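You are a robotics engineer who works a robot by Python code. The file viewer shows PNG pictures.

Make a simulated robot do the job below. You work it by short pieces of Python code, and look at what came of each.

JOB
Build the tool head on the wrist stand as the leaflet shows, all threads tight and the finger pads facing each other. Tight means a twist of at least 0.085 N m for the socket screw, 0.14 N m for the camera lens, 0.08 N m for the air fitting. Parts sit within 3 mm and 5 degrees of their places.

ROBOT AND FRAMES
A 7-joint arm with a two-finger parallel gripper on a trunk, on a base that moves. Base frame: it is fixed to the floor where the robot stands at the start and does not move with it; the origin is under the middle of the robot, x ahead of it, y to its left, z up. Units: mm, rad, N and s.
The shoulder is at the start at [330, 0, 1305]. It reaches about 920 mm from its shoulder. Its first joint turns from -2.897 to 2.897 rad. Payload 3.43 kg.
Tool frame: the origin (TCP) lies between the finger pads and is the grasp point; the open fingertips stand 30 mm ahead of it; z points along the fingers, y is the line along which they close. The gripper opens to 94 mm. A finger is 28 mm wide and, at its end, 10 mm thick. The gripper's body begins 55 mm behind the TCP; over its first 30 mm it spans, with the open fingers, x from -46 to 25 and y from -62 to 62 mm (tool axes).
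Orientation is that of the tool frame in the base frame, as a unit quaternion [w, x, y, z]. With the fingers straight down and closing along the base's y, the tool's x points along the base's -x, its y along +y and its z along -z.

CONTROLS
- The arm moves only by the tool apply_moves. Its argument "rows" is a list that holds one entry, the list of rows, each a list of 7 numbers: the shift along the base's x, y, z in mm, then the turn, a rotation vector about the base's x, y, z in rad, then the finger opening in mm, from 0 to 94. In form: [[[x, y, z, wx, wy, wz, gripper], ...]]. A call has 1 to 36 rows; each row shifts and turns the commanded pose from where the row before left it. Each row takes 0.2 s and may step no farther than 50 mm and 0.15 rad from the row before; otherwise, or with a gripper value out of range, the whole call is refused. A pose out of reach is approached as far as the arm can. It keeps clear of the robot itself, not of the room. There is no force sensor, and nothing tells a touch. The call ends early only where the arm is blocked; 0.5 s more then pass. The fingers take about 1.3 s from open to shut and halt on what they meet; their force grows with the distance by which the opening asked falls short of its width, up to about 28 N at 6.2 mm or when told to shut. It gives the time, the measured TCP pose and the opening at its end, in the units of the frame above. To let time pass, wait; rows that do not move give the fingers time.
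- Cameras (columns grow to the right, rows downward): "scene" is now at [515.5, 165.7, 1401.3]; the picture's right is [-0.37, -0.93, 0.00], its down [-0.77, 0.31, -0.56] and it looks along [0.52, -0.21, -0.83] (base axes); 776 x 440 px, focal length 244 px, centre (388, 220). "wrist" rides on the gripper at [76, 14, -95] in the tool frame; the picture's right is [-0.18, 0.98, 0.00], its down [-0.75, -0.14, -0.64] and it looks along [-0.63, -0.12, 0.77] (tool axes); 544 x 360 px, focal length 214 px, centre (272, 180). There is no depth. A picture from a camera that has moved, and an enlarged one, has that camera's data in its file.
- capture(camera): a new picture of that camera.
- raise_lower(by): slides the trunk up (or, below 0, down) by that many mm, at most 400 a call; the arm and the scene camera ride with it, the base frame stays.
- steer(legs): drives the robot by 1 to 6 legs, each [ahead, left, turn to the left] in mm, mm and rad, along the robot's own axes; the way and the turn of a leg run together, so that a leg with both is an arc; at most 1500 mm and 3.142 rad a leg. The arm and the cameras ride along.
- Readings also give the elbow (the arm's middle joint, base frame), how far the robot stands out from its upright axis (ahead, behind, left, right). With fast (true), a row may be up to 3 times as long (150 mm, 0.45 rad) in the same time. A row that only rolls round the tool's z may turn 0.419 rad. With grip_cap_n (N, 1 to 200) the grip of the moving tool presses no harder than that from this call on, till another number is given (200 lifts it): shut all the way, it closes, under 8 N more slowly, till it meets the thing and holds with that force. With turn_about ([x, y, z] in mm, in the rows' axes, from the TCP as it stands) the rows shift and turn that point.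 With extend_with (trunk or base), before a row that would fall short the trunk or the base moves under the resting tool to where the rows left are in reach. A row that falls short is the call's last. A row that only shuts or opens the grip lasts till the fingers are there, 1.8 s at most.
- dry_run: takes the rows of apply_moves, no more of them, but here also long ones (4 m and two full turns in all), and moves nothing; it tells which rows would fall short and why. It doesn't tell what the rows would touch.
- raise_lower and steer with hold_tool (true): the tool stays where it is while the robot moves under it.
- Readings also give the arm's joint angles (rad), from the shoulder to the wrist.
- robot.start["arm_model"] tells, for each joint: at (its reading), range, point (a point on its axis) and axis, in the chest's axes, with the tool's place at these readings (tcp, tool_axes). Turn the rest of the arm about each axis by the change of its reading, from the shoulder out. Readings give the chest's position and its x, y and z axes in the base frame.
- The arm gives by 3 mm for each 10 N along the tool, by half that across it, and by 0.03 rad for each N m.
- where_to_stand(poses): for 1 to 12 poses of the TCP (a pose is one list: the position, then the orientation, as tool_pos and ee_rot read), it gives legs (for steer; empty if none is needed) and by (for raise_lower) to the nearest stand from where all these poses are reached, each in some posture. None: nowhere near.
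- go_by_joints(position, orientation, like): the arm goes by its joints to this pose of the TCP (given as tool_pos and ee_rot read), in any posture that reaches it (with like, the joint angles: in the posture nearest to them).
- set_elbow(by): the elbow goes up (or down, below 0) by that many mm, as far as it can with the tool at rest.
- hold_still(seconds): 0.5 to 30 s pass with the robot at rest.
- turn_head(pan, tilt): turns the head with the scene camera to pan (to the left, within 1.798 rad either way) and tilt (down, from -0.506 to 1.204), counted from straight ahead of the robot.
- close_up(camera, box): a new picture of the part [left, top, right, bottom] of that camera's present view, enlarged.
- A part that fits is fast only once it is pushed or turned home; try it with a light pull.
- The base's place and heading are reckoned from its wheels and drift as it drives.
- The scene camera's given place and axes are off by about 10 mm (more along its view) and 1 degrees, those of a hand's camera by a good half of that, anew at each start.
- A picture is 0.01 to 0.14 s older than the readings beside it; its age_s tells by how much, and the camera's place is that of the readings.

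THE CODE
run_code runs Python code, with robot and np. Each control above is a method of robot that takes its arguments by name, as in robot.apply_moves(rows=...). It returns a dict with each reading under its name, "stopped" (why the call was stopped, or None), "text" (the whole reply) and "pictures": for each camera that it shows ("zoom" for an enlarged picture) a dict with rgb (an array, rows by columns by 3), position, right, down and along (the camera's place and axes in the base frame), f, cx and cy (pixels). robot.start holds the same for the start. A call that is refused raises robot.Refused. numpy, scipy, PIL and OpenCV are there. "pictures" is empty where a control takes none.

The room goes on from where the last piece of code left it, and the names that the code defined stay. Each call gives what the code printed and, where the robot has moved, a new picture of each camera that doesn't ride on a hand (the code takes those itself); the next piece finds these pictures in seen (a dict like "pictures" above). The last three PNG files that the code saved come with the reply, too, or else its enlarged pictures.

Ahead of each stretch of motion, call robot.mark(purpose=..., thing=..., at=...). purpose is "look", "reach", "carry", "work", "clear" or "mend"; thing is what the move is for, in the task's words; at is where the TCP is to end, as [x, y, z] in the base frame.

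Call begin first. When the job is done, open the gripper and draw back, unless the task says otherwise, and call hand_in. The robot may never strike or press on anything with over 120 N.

Request:
begin()

```text
The code runs in /workdir/runs/start0.
clock: 0.0
tool_pos: [370.8, 361.9, 1230.3]
ee_rot: [0.0, 0.0, 1.0, 0.0]
opening: 94.1
joint angles: [-2.386, 1.501, 1.129, 2.002, -1.696, -2.0, 0.372]
elbow: [84.3, 279.2, 1293.8]
trunk travel left (down, up): [-500.0, 110.0]
robot x, y, heading: [0.1, 1.3, -0.004]
stands out: [552.0, 450.0, 472.0, 290.0]
chest position: [328.9, 0.4, 1305.4]
chest axes: [[1.0, 0.0, 0.0], [0.0, 1.0, -0.0001], [0.0, 0.0001, 1.0]]
head pan, tilt: [-0.382, 0.983]
at 0 s; pictures: scene
```

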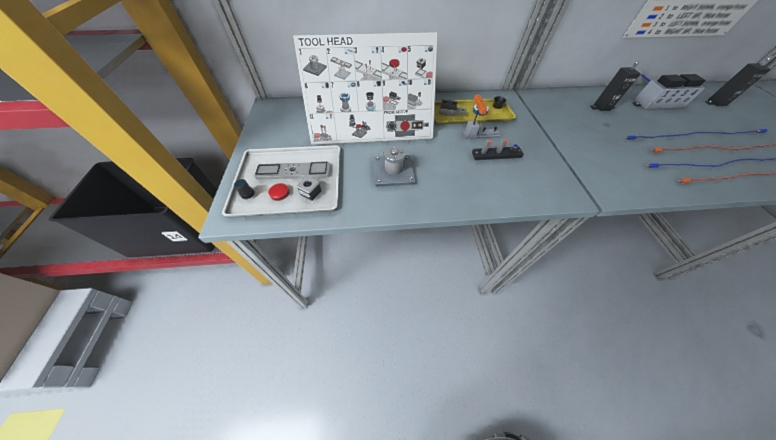

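```python
import numpy as np, cv2
from PIL import Image
print(robot.start.keys())
for k,v in robot.start.items():
    if k not in('pictures',): print(k, v)
p=robot.start['pictures']['scene']
print({k:v for k,v in p.items() if k!='rgb'})
r=robot.close_up(camera='scene',box=[285,25,445,150])
print(r['text'])
z=r['pictures']['zoom']; print(z['rgb'].shape,{k:v for k,v in z.items() if k!='rgb'})
Image.fromarray(z['rgb']).save('a.png')
```

```text
dict_keys(['stopped', 'text', 'clock', 'tool_pos', 'ee_rot', 'opening', 'joint angles', 'elbow', 'trunk travel left (down, up)', 'robot x, y, heading', 'stands out', 'chest position', 'chest axes', 'head pan, tilt', 'pictures', 'arm_model'])
stopped None
text clock: 0.0
tool_pos: [370.8, 361.9, 1230.3]
ee_rot: [0.0, 0.0, 1.0, 0.0]
opening: 94.1
joint angles: [-2.386, 1.501, 1.129, 2.002, -1.696, -2.0, 0.372]
elbow: [84.3, 279.2, 1293.8]
trunk travel left (down, up): [-500.0, 110.0]
robot x, y, heading: [0.1, 1.3, -0.004]
stands out: [552.0, 450.0, 472.0, 290.0]
chest position: [328.9, 0.4, 1305.4]
chest axes: [[1.0, 0.0, 0.0], [0.0, 1.0, -0.0001], [0.0, 0.0001, 1.0]]
head pan, tilt: [-0.382, 0.983]
clock 0.0
tool_pos [370.8, 361.9, 1230.3]
ee_rot [0.0, 0.0, 1.0, 0.0]
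opening 94.1
joint angles [-2.386, 1.501, 1.129, 2.002, -1.696, -2.0, 0.372]
elbow [84.3, 279.2, 1293.8]
trunk travel left (down, up) [-500.0, 110.0]
robot x, y, heading [0.1, 1.3, -0.004]
stands out [552.0, 450.0, 472.0, 290.0]
chest position [328.9, 0.4, 1305.4]
chest axes [[1.0, 0.0, 0.0], [0.0, 1.0, -0.0001], [0.0, 0.0001, 1.0]]
head pan, tilt [-0.382, 0.983]
arm_model {'at': [-2.38552, 1.50063, 1.1301, 2.00119, -1.69646, -1.9998, 0.37245], 'range': [[-2.86234, 2.86234], [-1.15192, 2.16421], [-2.56563, 2.56563], [0.03491, 2.56563], [-2.86234, 2.86234], [-2.00713, 2.00713], [-3.00197, 3.00197]], 'point': [[-0.1, -0.2, 100.2], [-0.1, -0.2, 0.2], [-80.8, 76.0, -7.6], [-246.8, 279.2, -9.8], [-173.0, 348.0, 38.3], [40.0, 361.9, 131.4], [40.0, 361.9, 61.4]], 'axis': [[0.0, 0.0001, -1.0], [0.6861, 0.7275, 0.0001], [-0.7257, 0.6845, -0.07], [0.3388, 0.267, -0.9022], [0.847, 0.331, 0.416], [0.364, -0.9314, 0.0], [0.0001, 0.0, -1.0]], 'slides': [False, False, False, False, False, False, False], 'tcp': [40.0, 361.9, -73.6], 'tool_axes': [[-1.0, -0.0001, -0.0001], [-0.0001, 1.0, 0.0], [0.0001, 0.0, -1.0]]}
{'position': array([ 515.5,  165.7, 1401.3]), 'right': array([-3.734e-01, -9.277e-01,  1.000e-04]), 'down': array([-0.7714,  0.3105, -0.5554]), 'along': array([ 0.5152, -0.2075, -0.8316]), 'f': 243.6, 'cx': 388.0, 'cy': 220.0, 'age_s': 0.052}
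3.52 times; it has an f, cx and cy of its own
(440, 776, 3) {'position': array([ 515.5,  165.7, 1401.3]), 'right': array([-3.734e-01, -9.277e-01,  1.000e-04]), 'down': array([-0.7714,  0.3105, -0.5554]), 'along': array([ 0.5152, -0.2075, -0.8316]), 'f': 857.4, 'cx': 469.0, 'cy': 686.4, 'age_s': 0.052}
at 0 s; pictures: a.png
```

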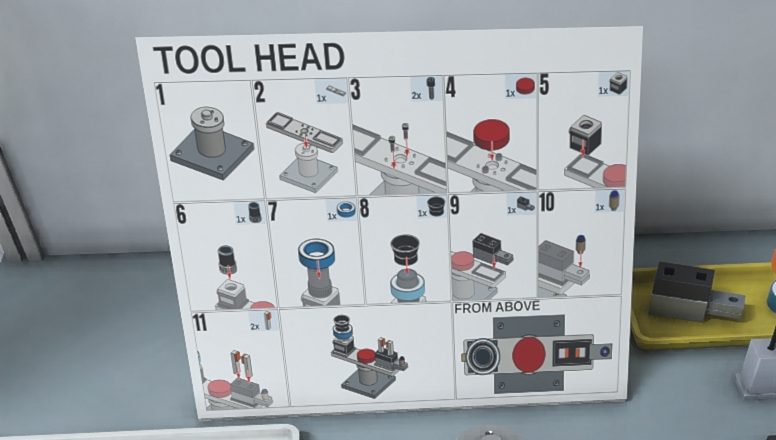

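```python
def zoom(box,name,cam='scene',up=2):
    r=robot.close_up(camera=cam,box=list(box))
    z=r['pictures']['zoom']
    im=Image.fromarray(z['rgb'])
    if up!=1: im=im.resize((int(im.width*up),int(im.height*up)),Image.LANCZOS)
    im.save(name)
    return z
zoom([294,42,374,88],'a.png');zoom([362,42,442,88],'b.png');zoom([298,76,378,122],'c.png')
```

```text
at 0 s; pictures: a.png, b.png, c.png
```

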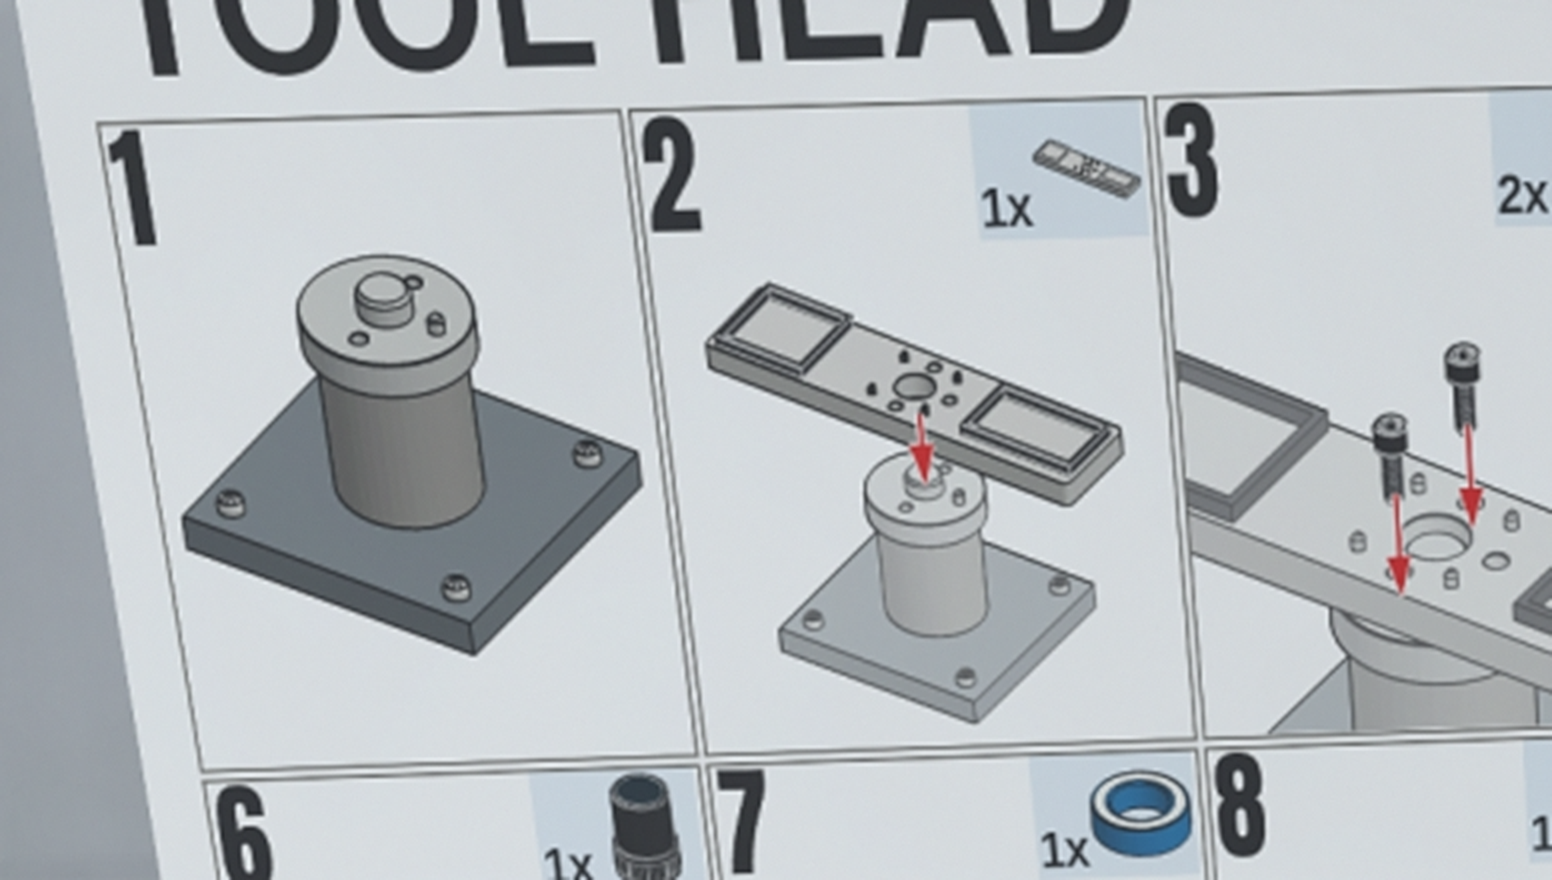

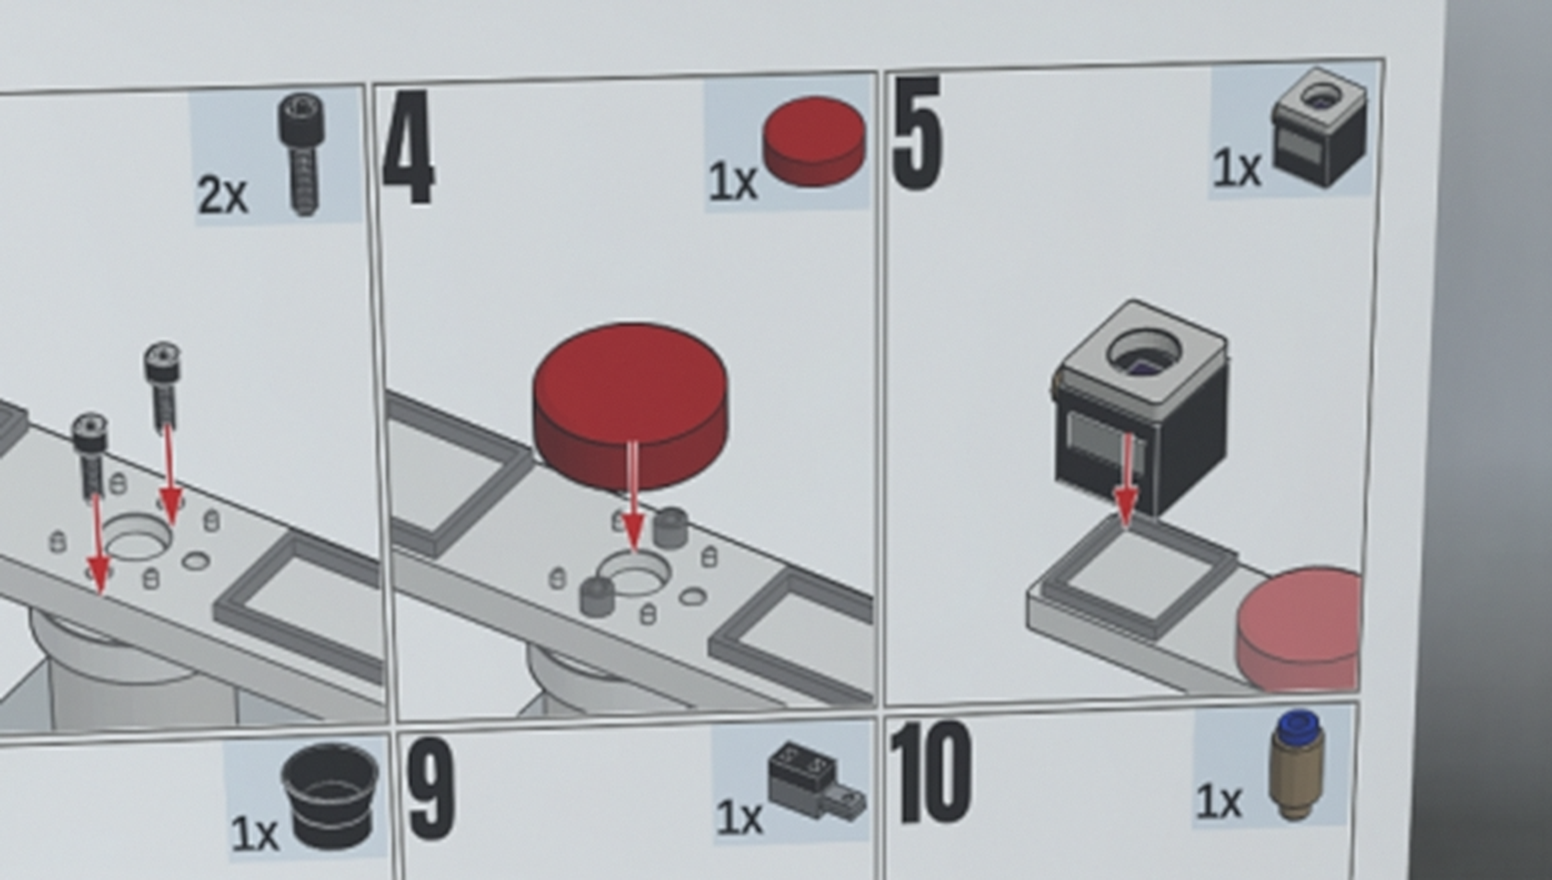

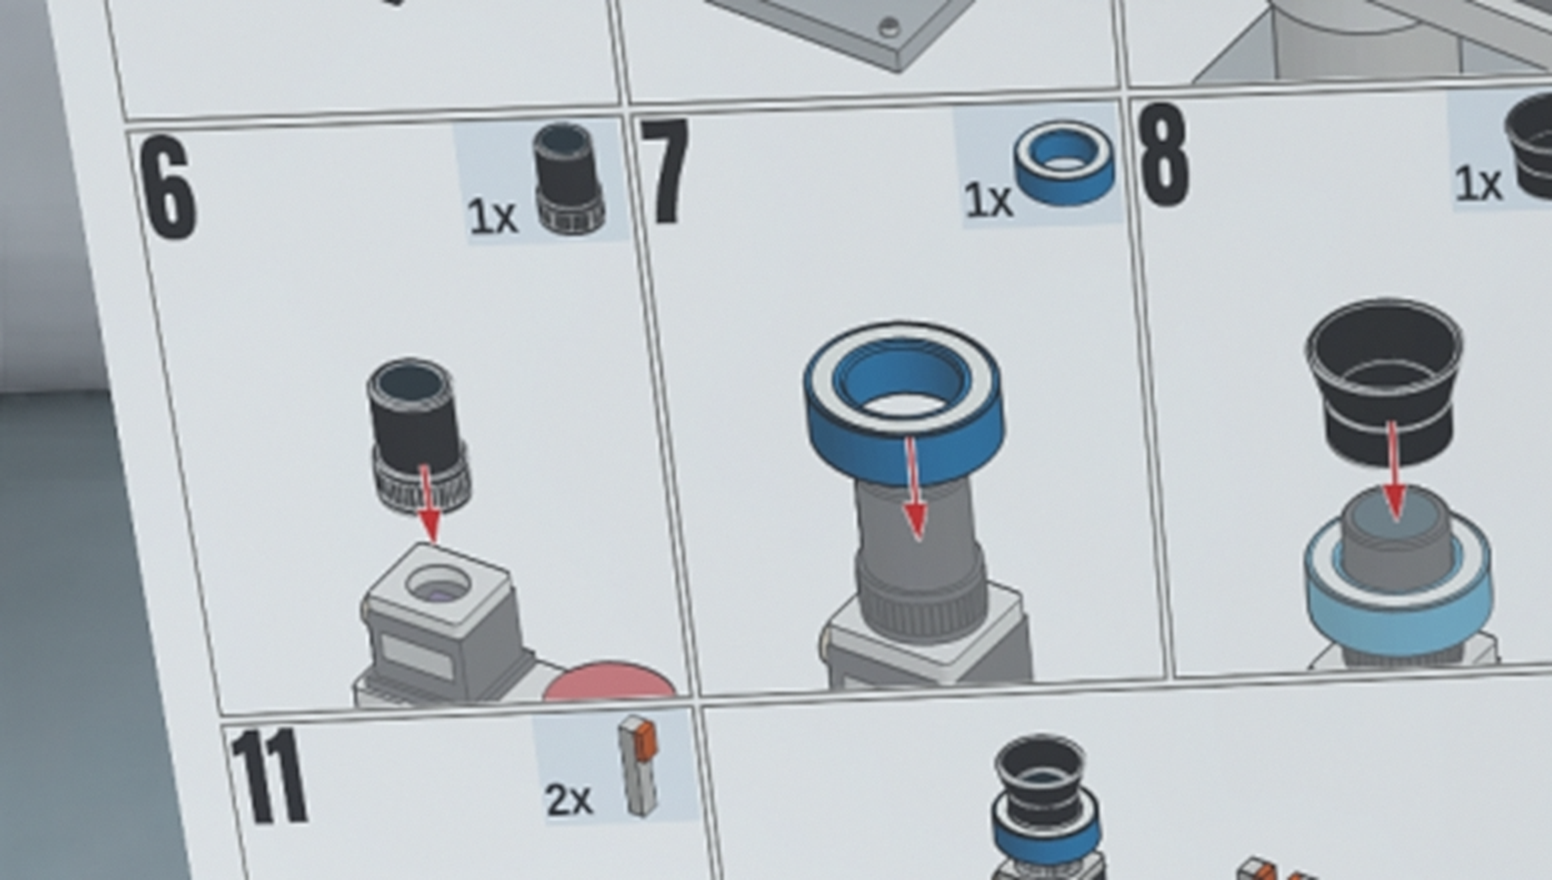

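```python
zoom([362,76,442,122],'a.png');zoom([300,102,380,148],'b.png');zoom([362,102,442,148],'c.png')
```

```text
at 0 s; pictures: a.png, b.png, c.png
```

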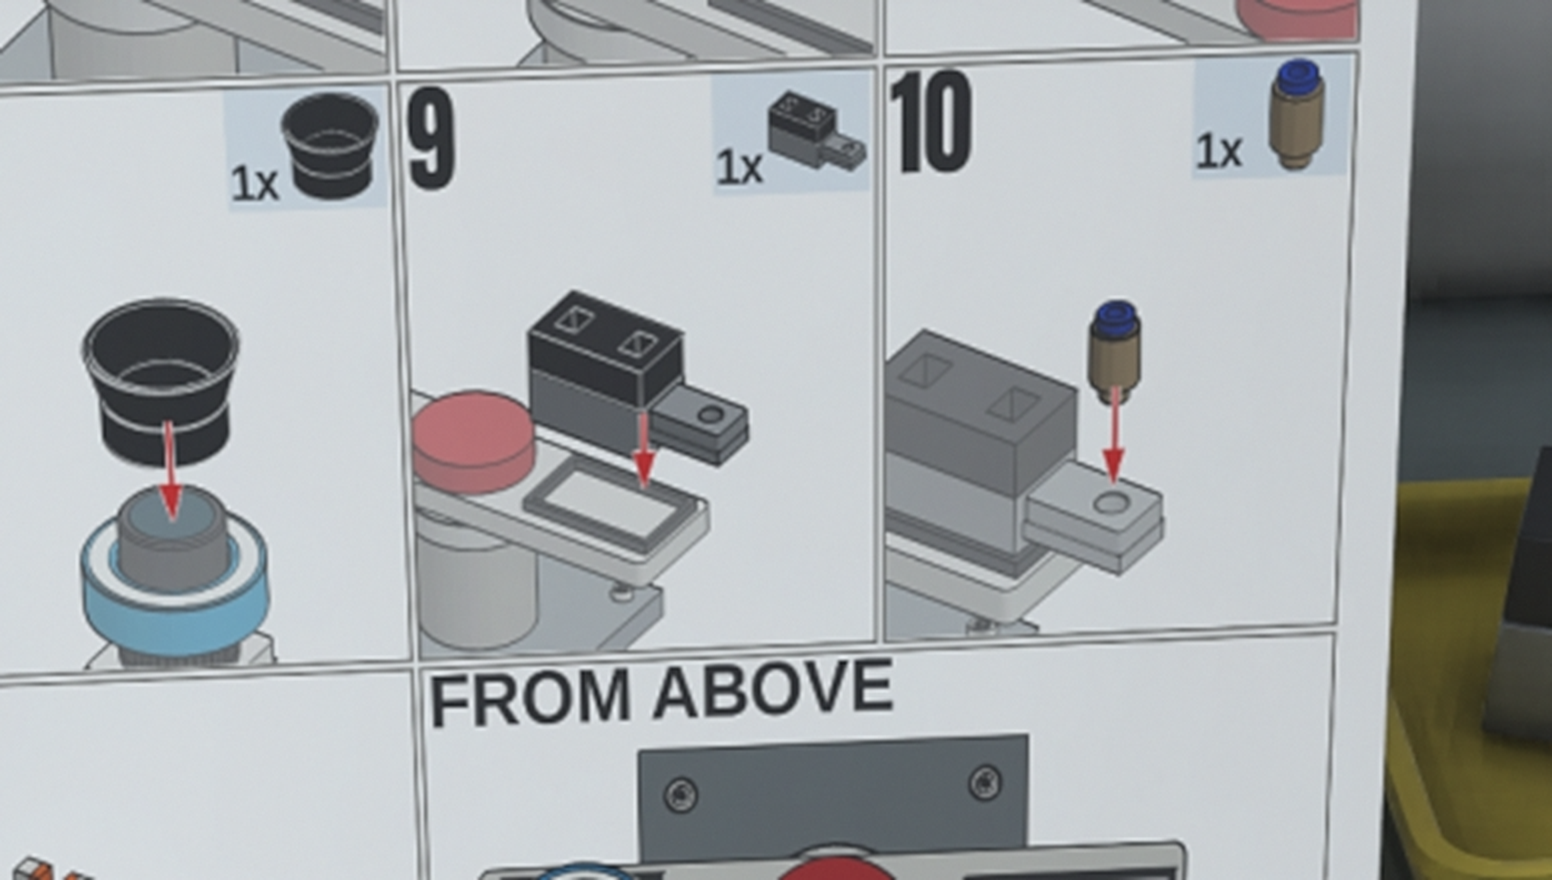

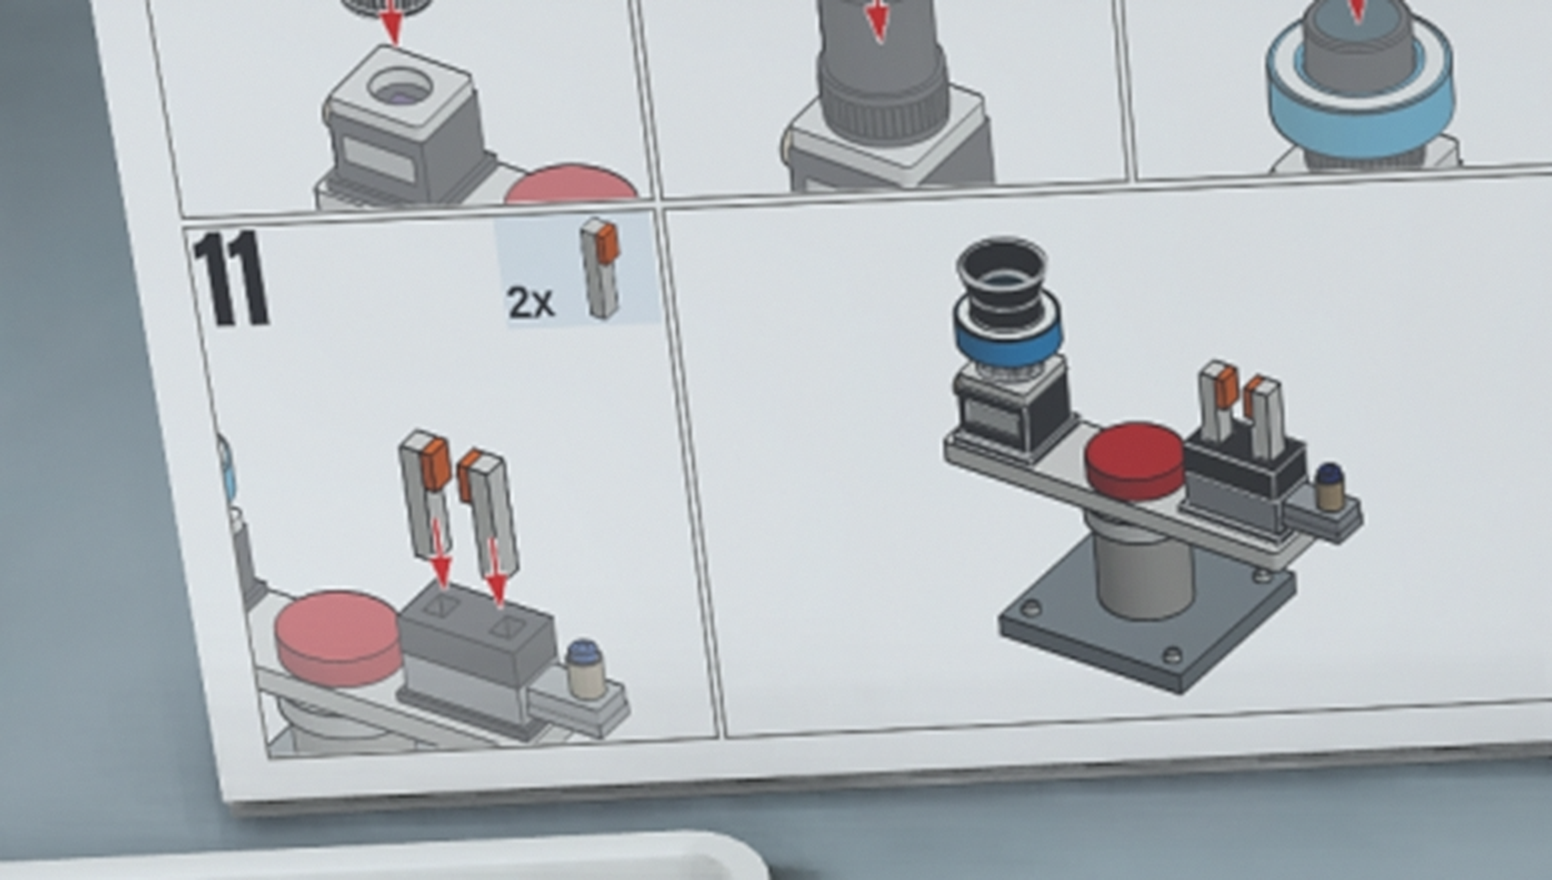

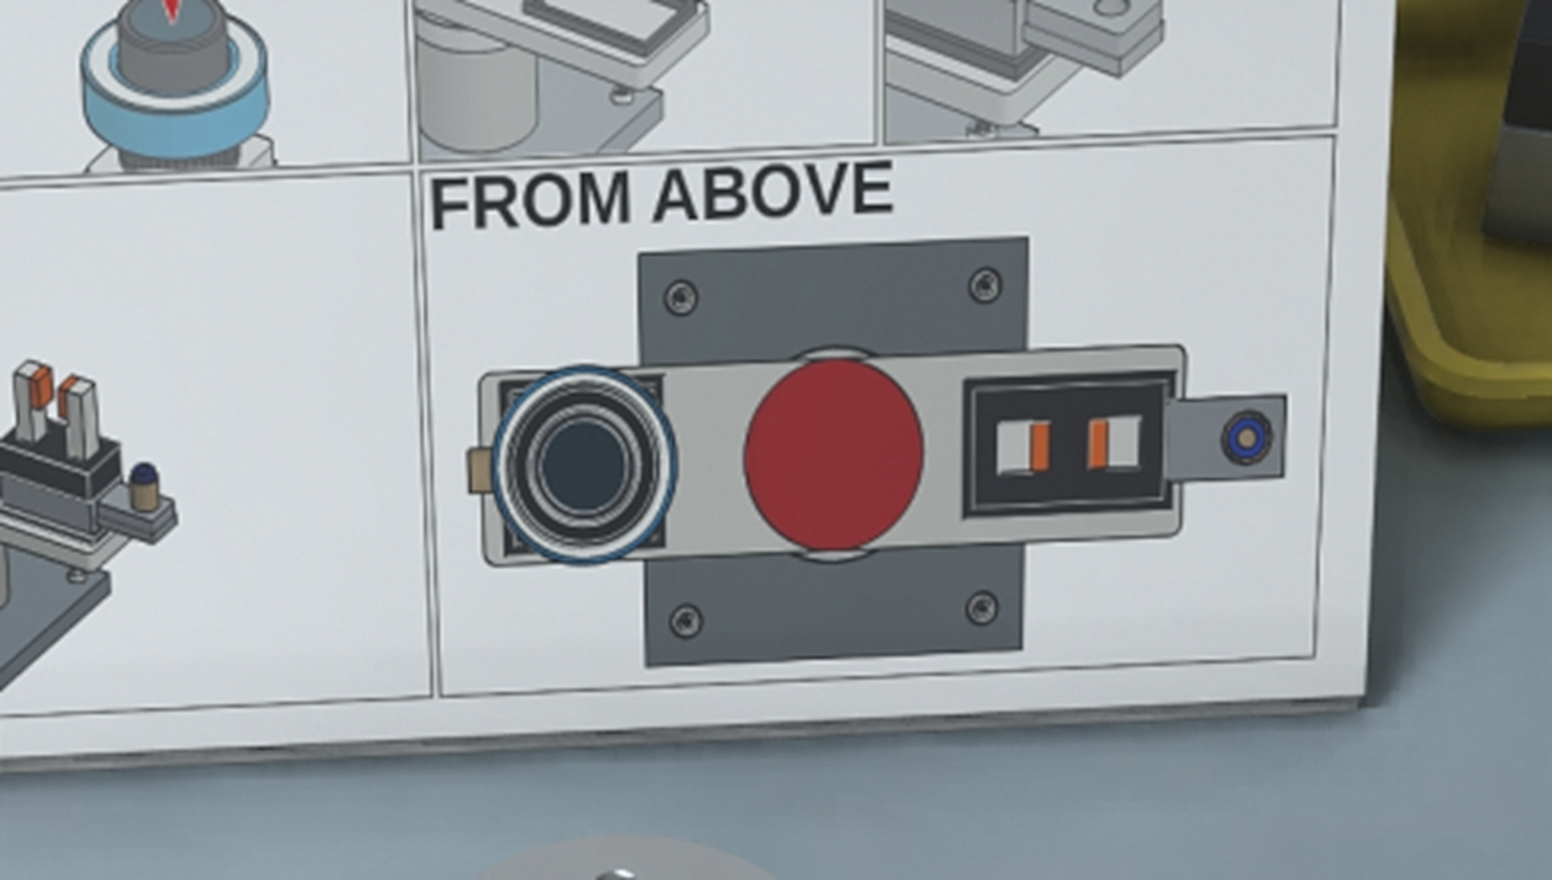

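```python
zoom([215,140,350,220],'a.png');zoom([340,130,450,195],'b.png');zoom([420,85,550,170],'c.png')
```

```text
at 0 s; pictures: a.png, b.png, c.png
```

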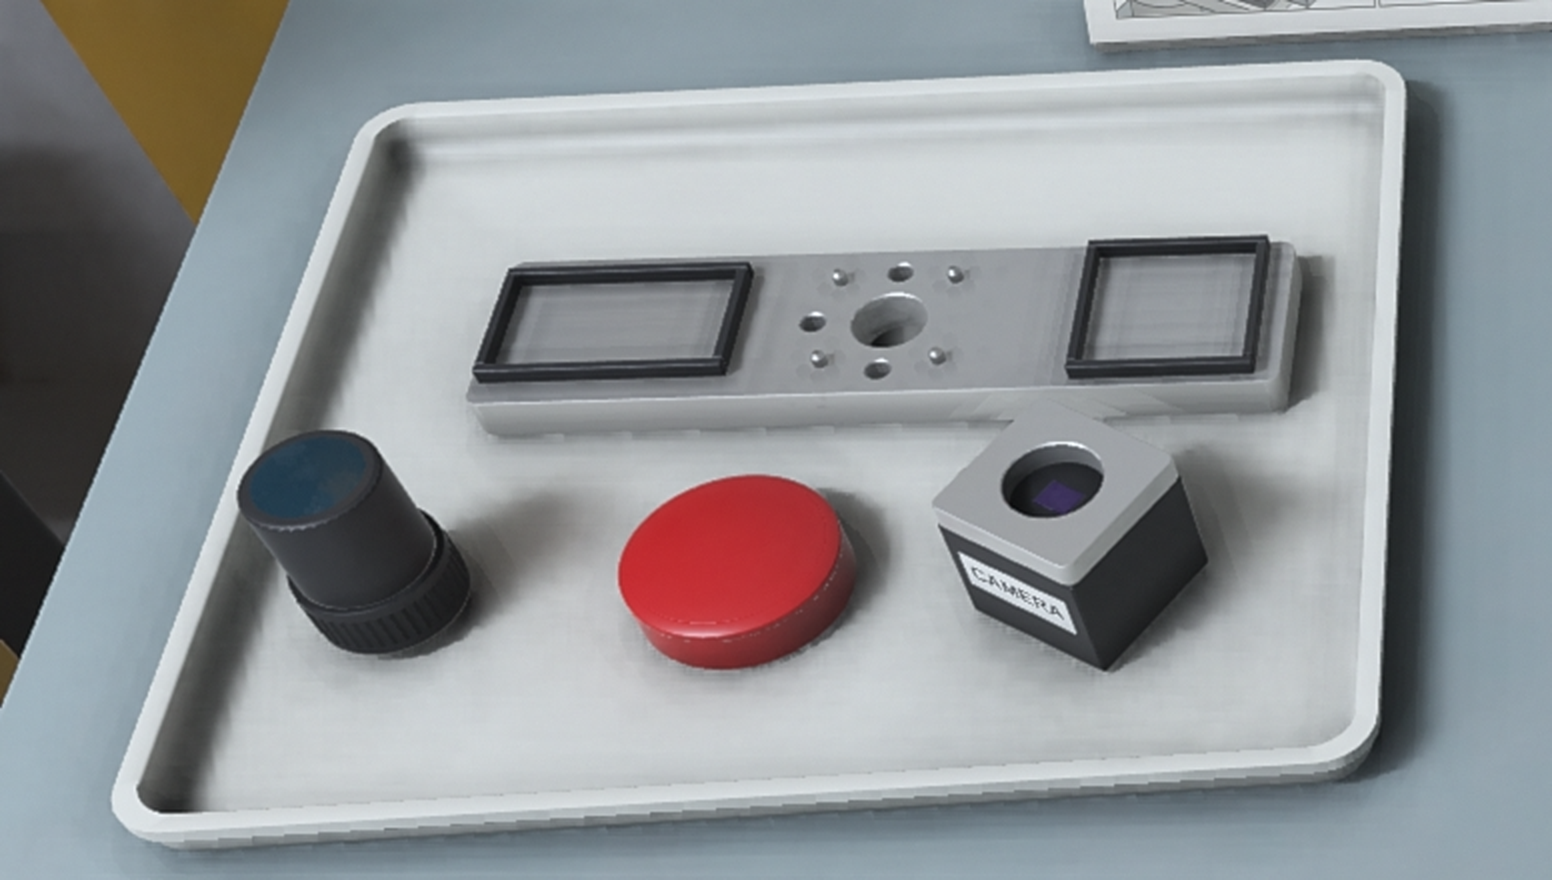

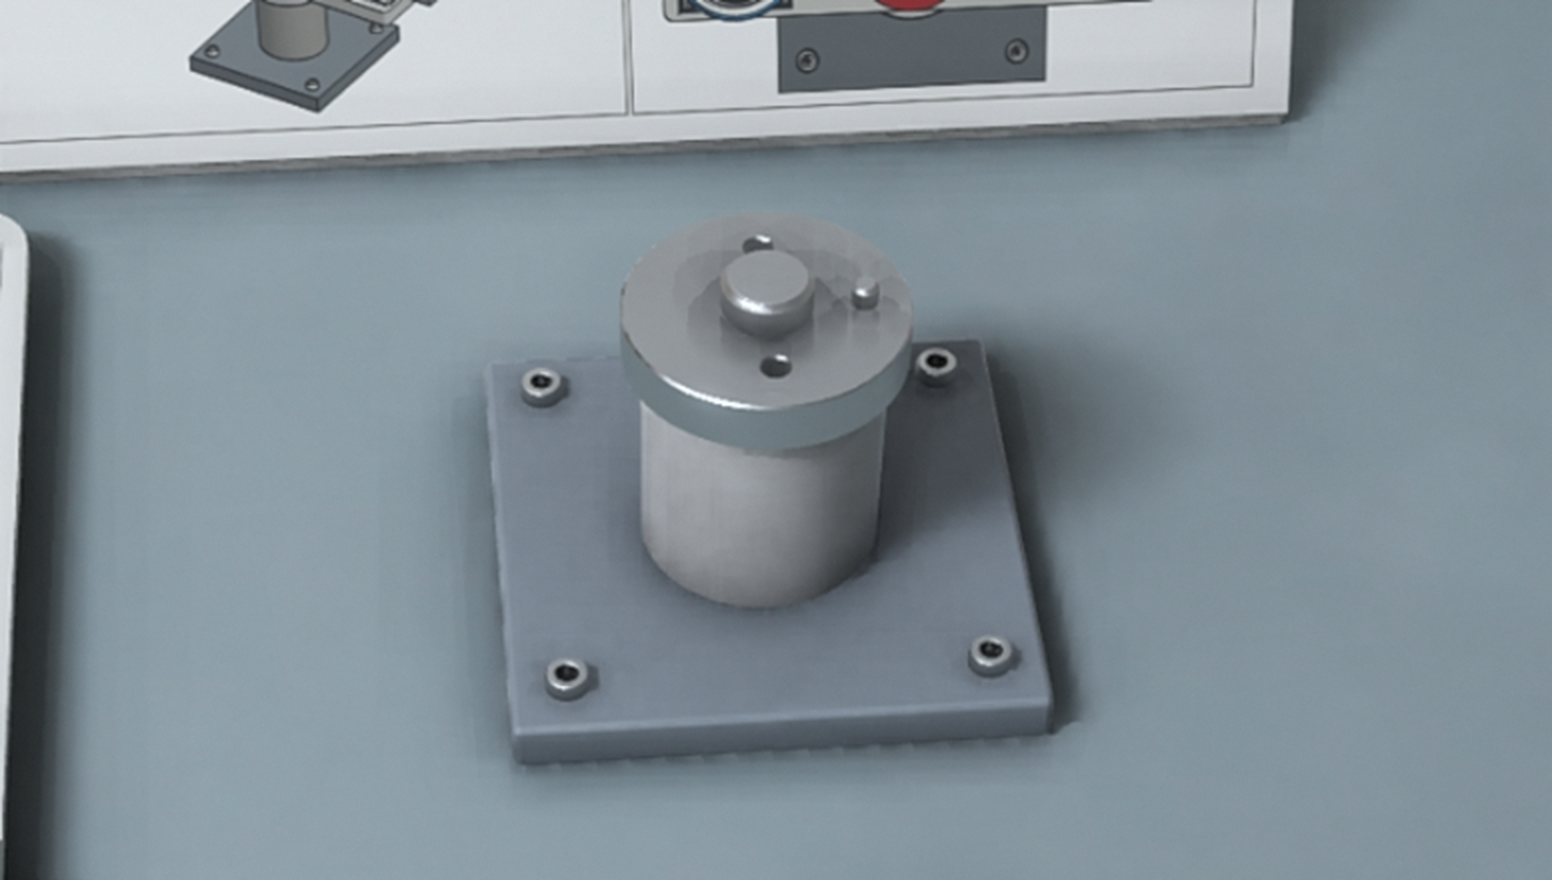

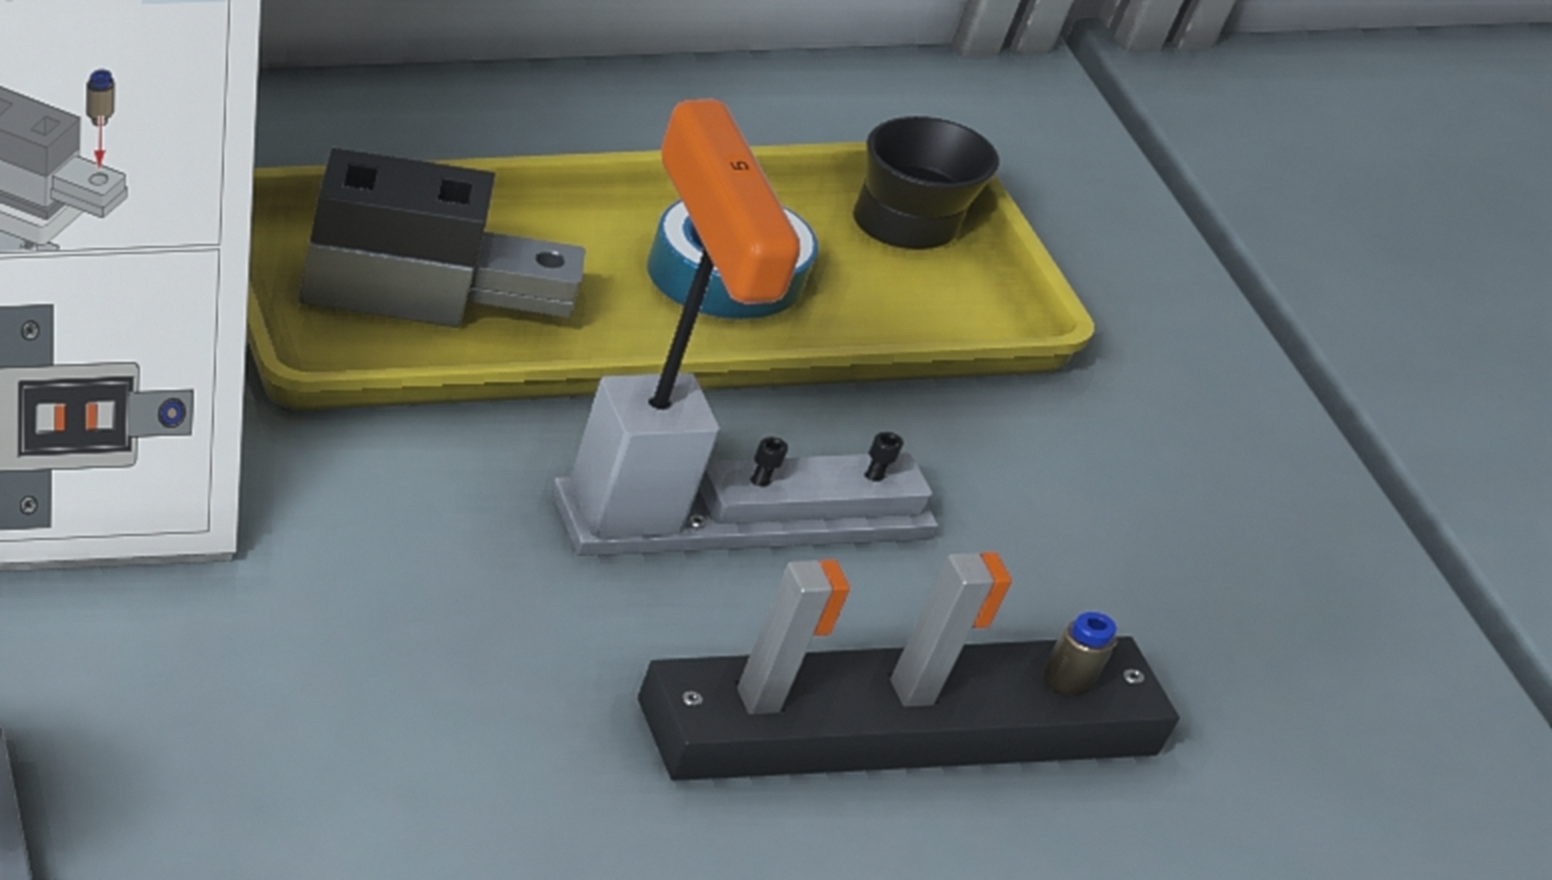

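```python
np.set_printoptions(precision=2,suppress=True,linewidth=150)
def ray(p,u,v):
    d=np.array(p['along'])+np.array(p['right'])*(u-p['cx'])/p['f']+np.array(p['down'])*(v-p['cy'])/p['f']
    return np.array(p['position']),d/np.linalg.norm(d)
def onz(p,u,v,z):
    o,d=ray(p,u,v); return o+d*(z-o[2])/d[2]
def proj(p,X):
    X=np.asarray(X,float)-np.array(p['position'])
    z=X@np.array(p['along'])
    return np.stack([p['cx']+p['f']*(X@np.array(p['right']))/z,p['cy']+p['f']*(X@np.array(p['down']))/z],-1)
S0=robot.start['pictures']['scene']
print('leg feet',onz(S0,305,306,0),onz(S0,484,293,0),onz(S0,660,278,0))
for z in (750,800,850,900,950):
    print(z,[onz(S0,*uv,z)[:2] for uv in [(200,236),(598,211),(256,98),(515,90),(395,172),(282,168),(498,152)]])
zoom([190,190,330,320],'a.png',up=1);zoom([455,90,535,140],'b.png');zoom([460,125,540,170],'c.png')
r=robot.capture(camera='wrist'); w=r['pictures']['wrist']; print({k:v for k,v in w.items() if k!='rgb'})
```

```text
leg feet [1020.13  463.23    0.  ] [ 707.7  -508.34    0.  ] [  391.33 -1534.7      0.  ]
750 [array([1080.19,  562.45]), array([ 693.63, -652.42]), array([1814.42,  330.07]), array([1406.61, -877.12]), array([1107.56, -100.66]), array([1284.86,  284.34]), array([1056.48, -520.81])]
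800 [array([1036.84,  531.99]), array([ 679.95, -589.61]), array([1714.7 ,  317.45]), array([1338.2 , -797.07]), array([1062.1 ,  -80.21]), array([1225.8 ,  275.23]), array([1014.94, -468.1 ])]
850 [array([993.49, 501.53]), array([ 666.28, -526.8 ]), array([1614.98,  304.83]), array([1269.79, -717.01]), array([1016.65,  -59.76]), array([1166.74,  266.13]), array([ 973.41, -415.4 ])]
900 [array([950.14, 471.08]), array([ 652.6, -464. ]), array([1515.27,  292.22]), array([1201.38, -636.95]), array([971.2 , -39.32]), array([1107.67,  257.02]), array([ 931.88, -362.7 ])]
950 [array([906.79, 440.62]), array([ 638.93, -401.19]), array([1415.55,  279.6 ]), array([1132.97, -556.9 ]), array([925.75, -18.87]), array([1048.61,  247.91]), array([ 890.35, -310.  ])]
{'position': array([ 294.4,  376.8, 1325.6]), 'right': array([0.18, 0.98, 0.  ]), 'down': array([ 0.75, -0.14,  0.64]), 'along': array([ 0.63, -0.12, -0.77]), 'f': 213.5, 'cx': 272.0, 'cy': 180.0, 'age_s': 0.045}
at 0 s; pictures: a.png, b.png, c.png
```

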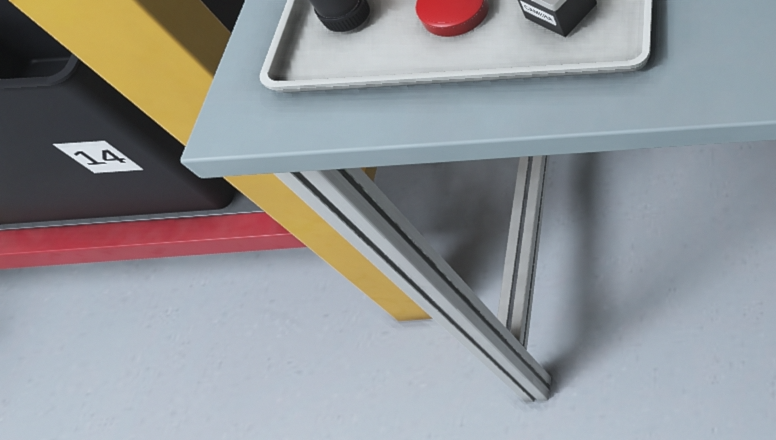

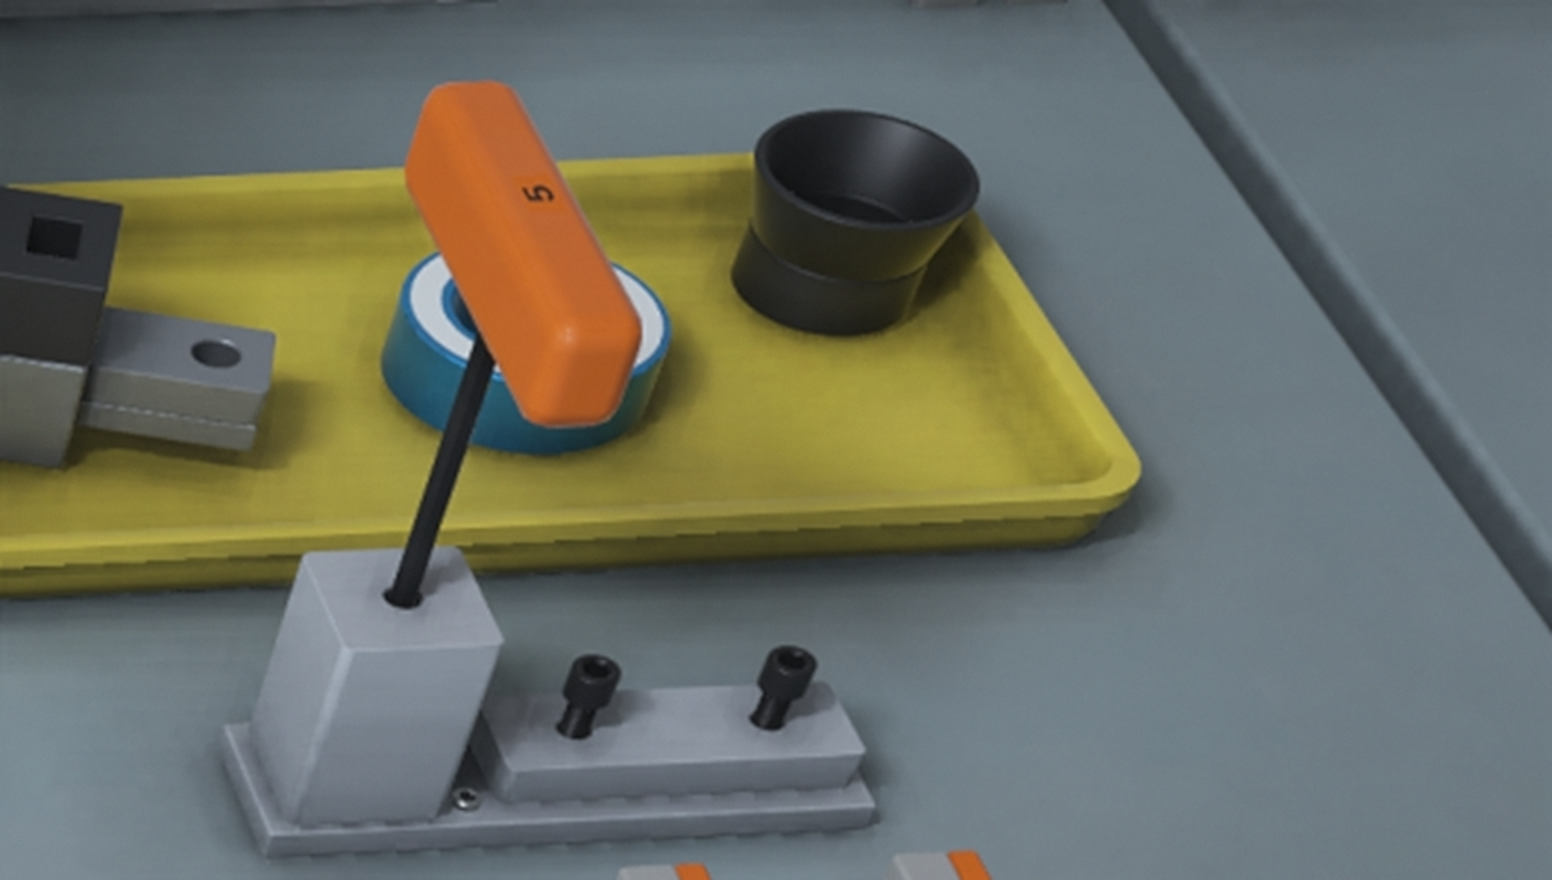

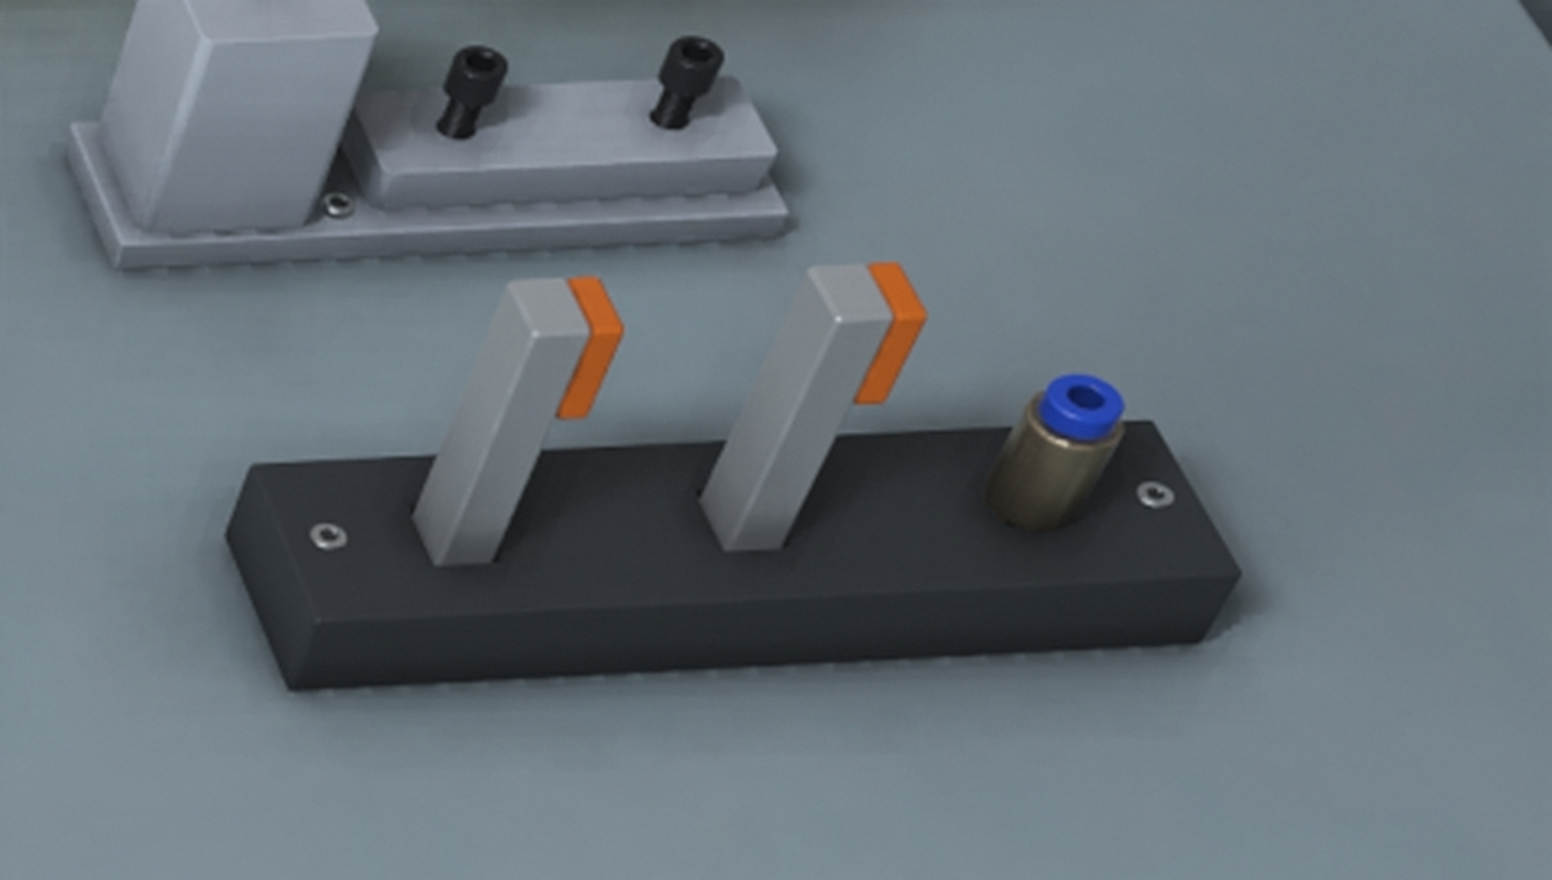

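```python
W0=w
Image.fromarray(w['rgb']).resize((1088,720),Image.LANCZOS).save('a.png')
```

```text
at 0 s; pictures: a.png
```

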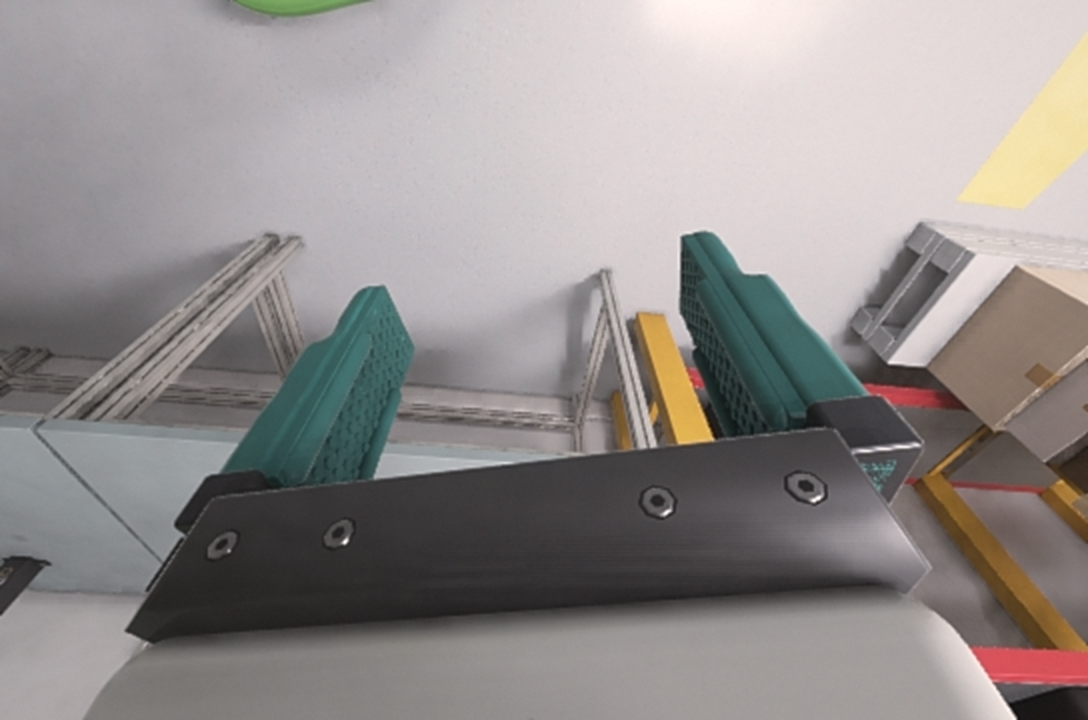

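```python
def tri(obs):
    A=np.zeros((3,3));b=np.zeros(3)
    for p,u,v in obs:
        o,d=ray(p,u,v);M=np.eye(3)-np.outer(d,d);A+=M;b+=M@o
    X=np.linalg.solve(A,b)
    res=[np.linalg.norm(np.cross(X-ray(p,u,v)[0],ray(p,u,v)[1])) for p,u,v in obs]
    return X,np.array(res)
print(tri([(S0,598,211),(W0,21,210)]))
a=onz(S0,200,236,850);b=onz(S0,598,211,850);e=(a-b)/np.linalg.norm(a-b);n=np.array([e[1],-e[0],0]);print(n,np.arctan2(n[1],n[0]))
pts={'edgeL':(200,236,0),'edgeR':(598,211,0),'backL':(256,98,0),'lens':(248,193,5),'cap':(279,189,20),'cam':(309,186,40),'plate':(292,167,15),'stand':(394,152,80),'standbase':(395,169,10),'body':(453,107,30),'ring':(481,109,15),'hood':(496,103,15),'keyh':(475,124,50),'scr1':(484,130,20),'scr2':(493,129,20),'f1':(483,152,20),'f2':(497,151,20),'fit':(509,150,20),'leafBL':(312,144,0),'leafBR':(434,138,0)}
for k,(u,v,h) in pts.items():
    X=onz(S0,u,v,850+h);print(k,X,'n,s',X@n,X@e)
zoom([0,0,776,440],'a.png',up=1)
```

```text
(array([ 666.76, -541.76,  841.14]), array([3.39, 3.39]))
[ 0.95 -0.3   0.  ] -0.3080618921982063
edgeL [993.49 501.53 850.  ] n,s 794.6452666773768 779.1609817943679
edgeR [ 666.28 -526.8   850.  ] n,s 794.6452666773768 -299.97971219498214
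backL [1614.98  304.83  850.  ] n,s 1446.526056087532 780.1673586550842
lens [1093.86  372.31  855.  ] n,s 929.4800978716337 686.452861781403
cap [1060.4   283.06  870.  ] n,s 924.6536045624774 591.2604034859361
cam [1019.92  199.61  890.  ] n,s 911.3768579821605 499.46679761734066
plate [1141.88  234.01  865.  ] n,s 1017.164291844571 569.227246839821
stand [1017.99  -55.14  930.  ] n,s 986.7880333082913 256.1203580485527
standbase [1019.46  -60.69  860.  ] n,s 989.8641477310732 251.28350217313712
body [1217.97 -378.43  880.  ] n,s 1275.3749549334075 8.688433947129477
ring [1186.84 -486.18  865.  ] n,s 1278.3807070635537 -103.42649453430114
hood [1199.31 -563.48  865.  ] n,s 1313.7080227616 -173.30425982560314
keyh [1076.66 -375.28  900.  ] n,s 1139.7599190200071 -31.159023860867727
scr1 [1069.43 -417.72  870.  ] n,s 1145.7470042808632 -73.79236443291771
scr2 [1062.41 -450.12  870.  ] n,s 1148.8796360333668 -106.79535179122156
f1 [ 974.86 -349.45  870.  ] n,s 1034.9204924847786 -37.41362519240609
f2 [ 962.   -394.22  870.  ] n,s 1036.2410417442761 -83.96886131096304
fit [ 951.48 -433.26  870.  ] n,s 1038.053676235843 -124.36652381590986
leafBL [1246.01  153.19  850.  ] n,s 1140.9024456821244 523.7816977395823
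leafBR [1117.88 -250.97  850.  ] n,s 1141.354509473131 99.80339979836701
at 0 s; pictures: a.png
```

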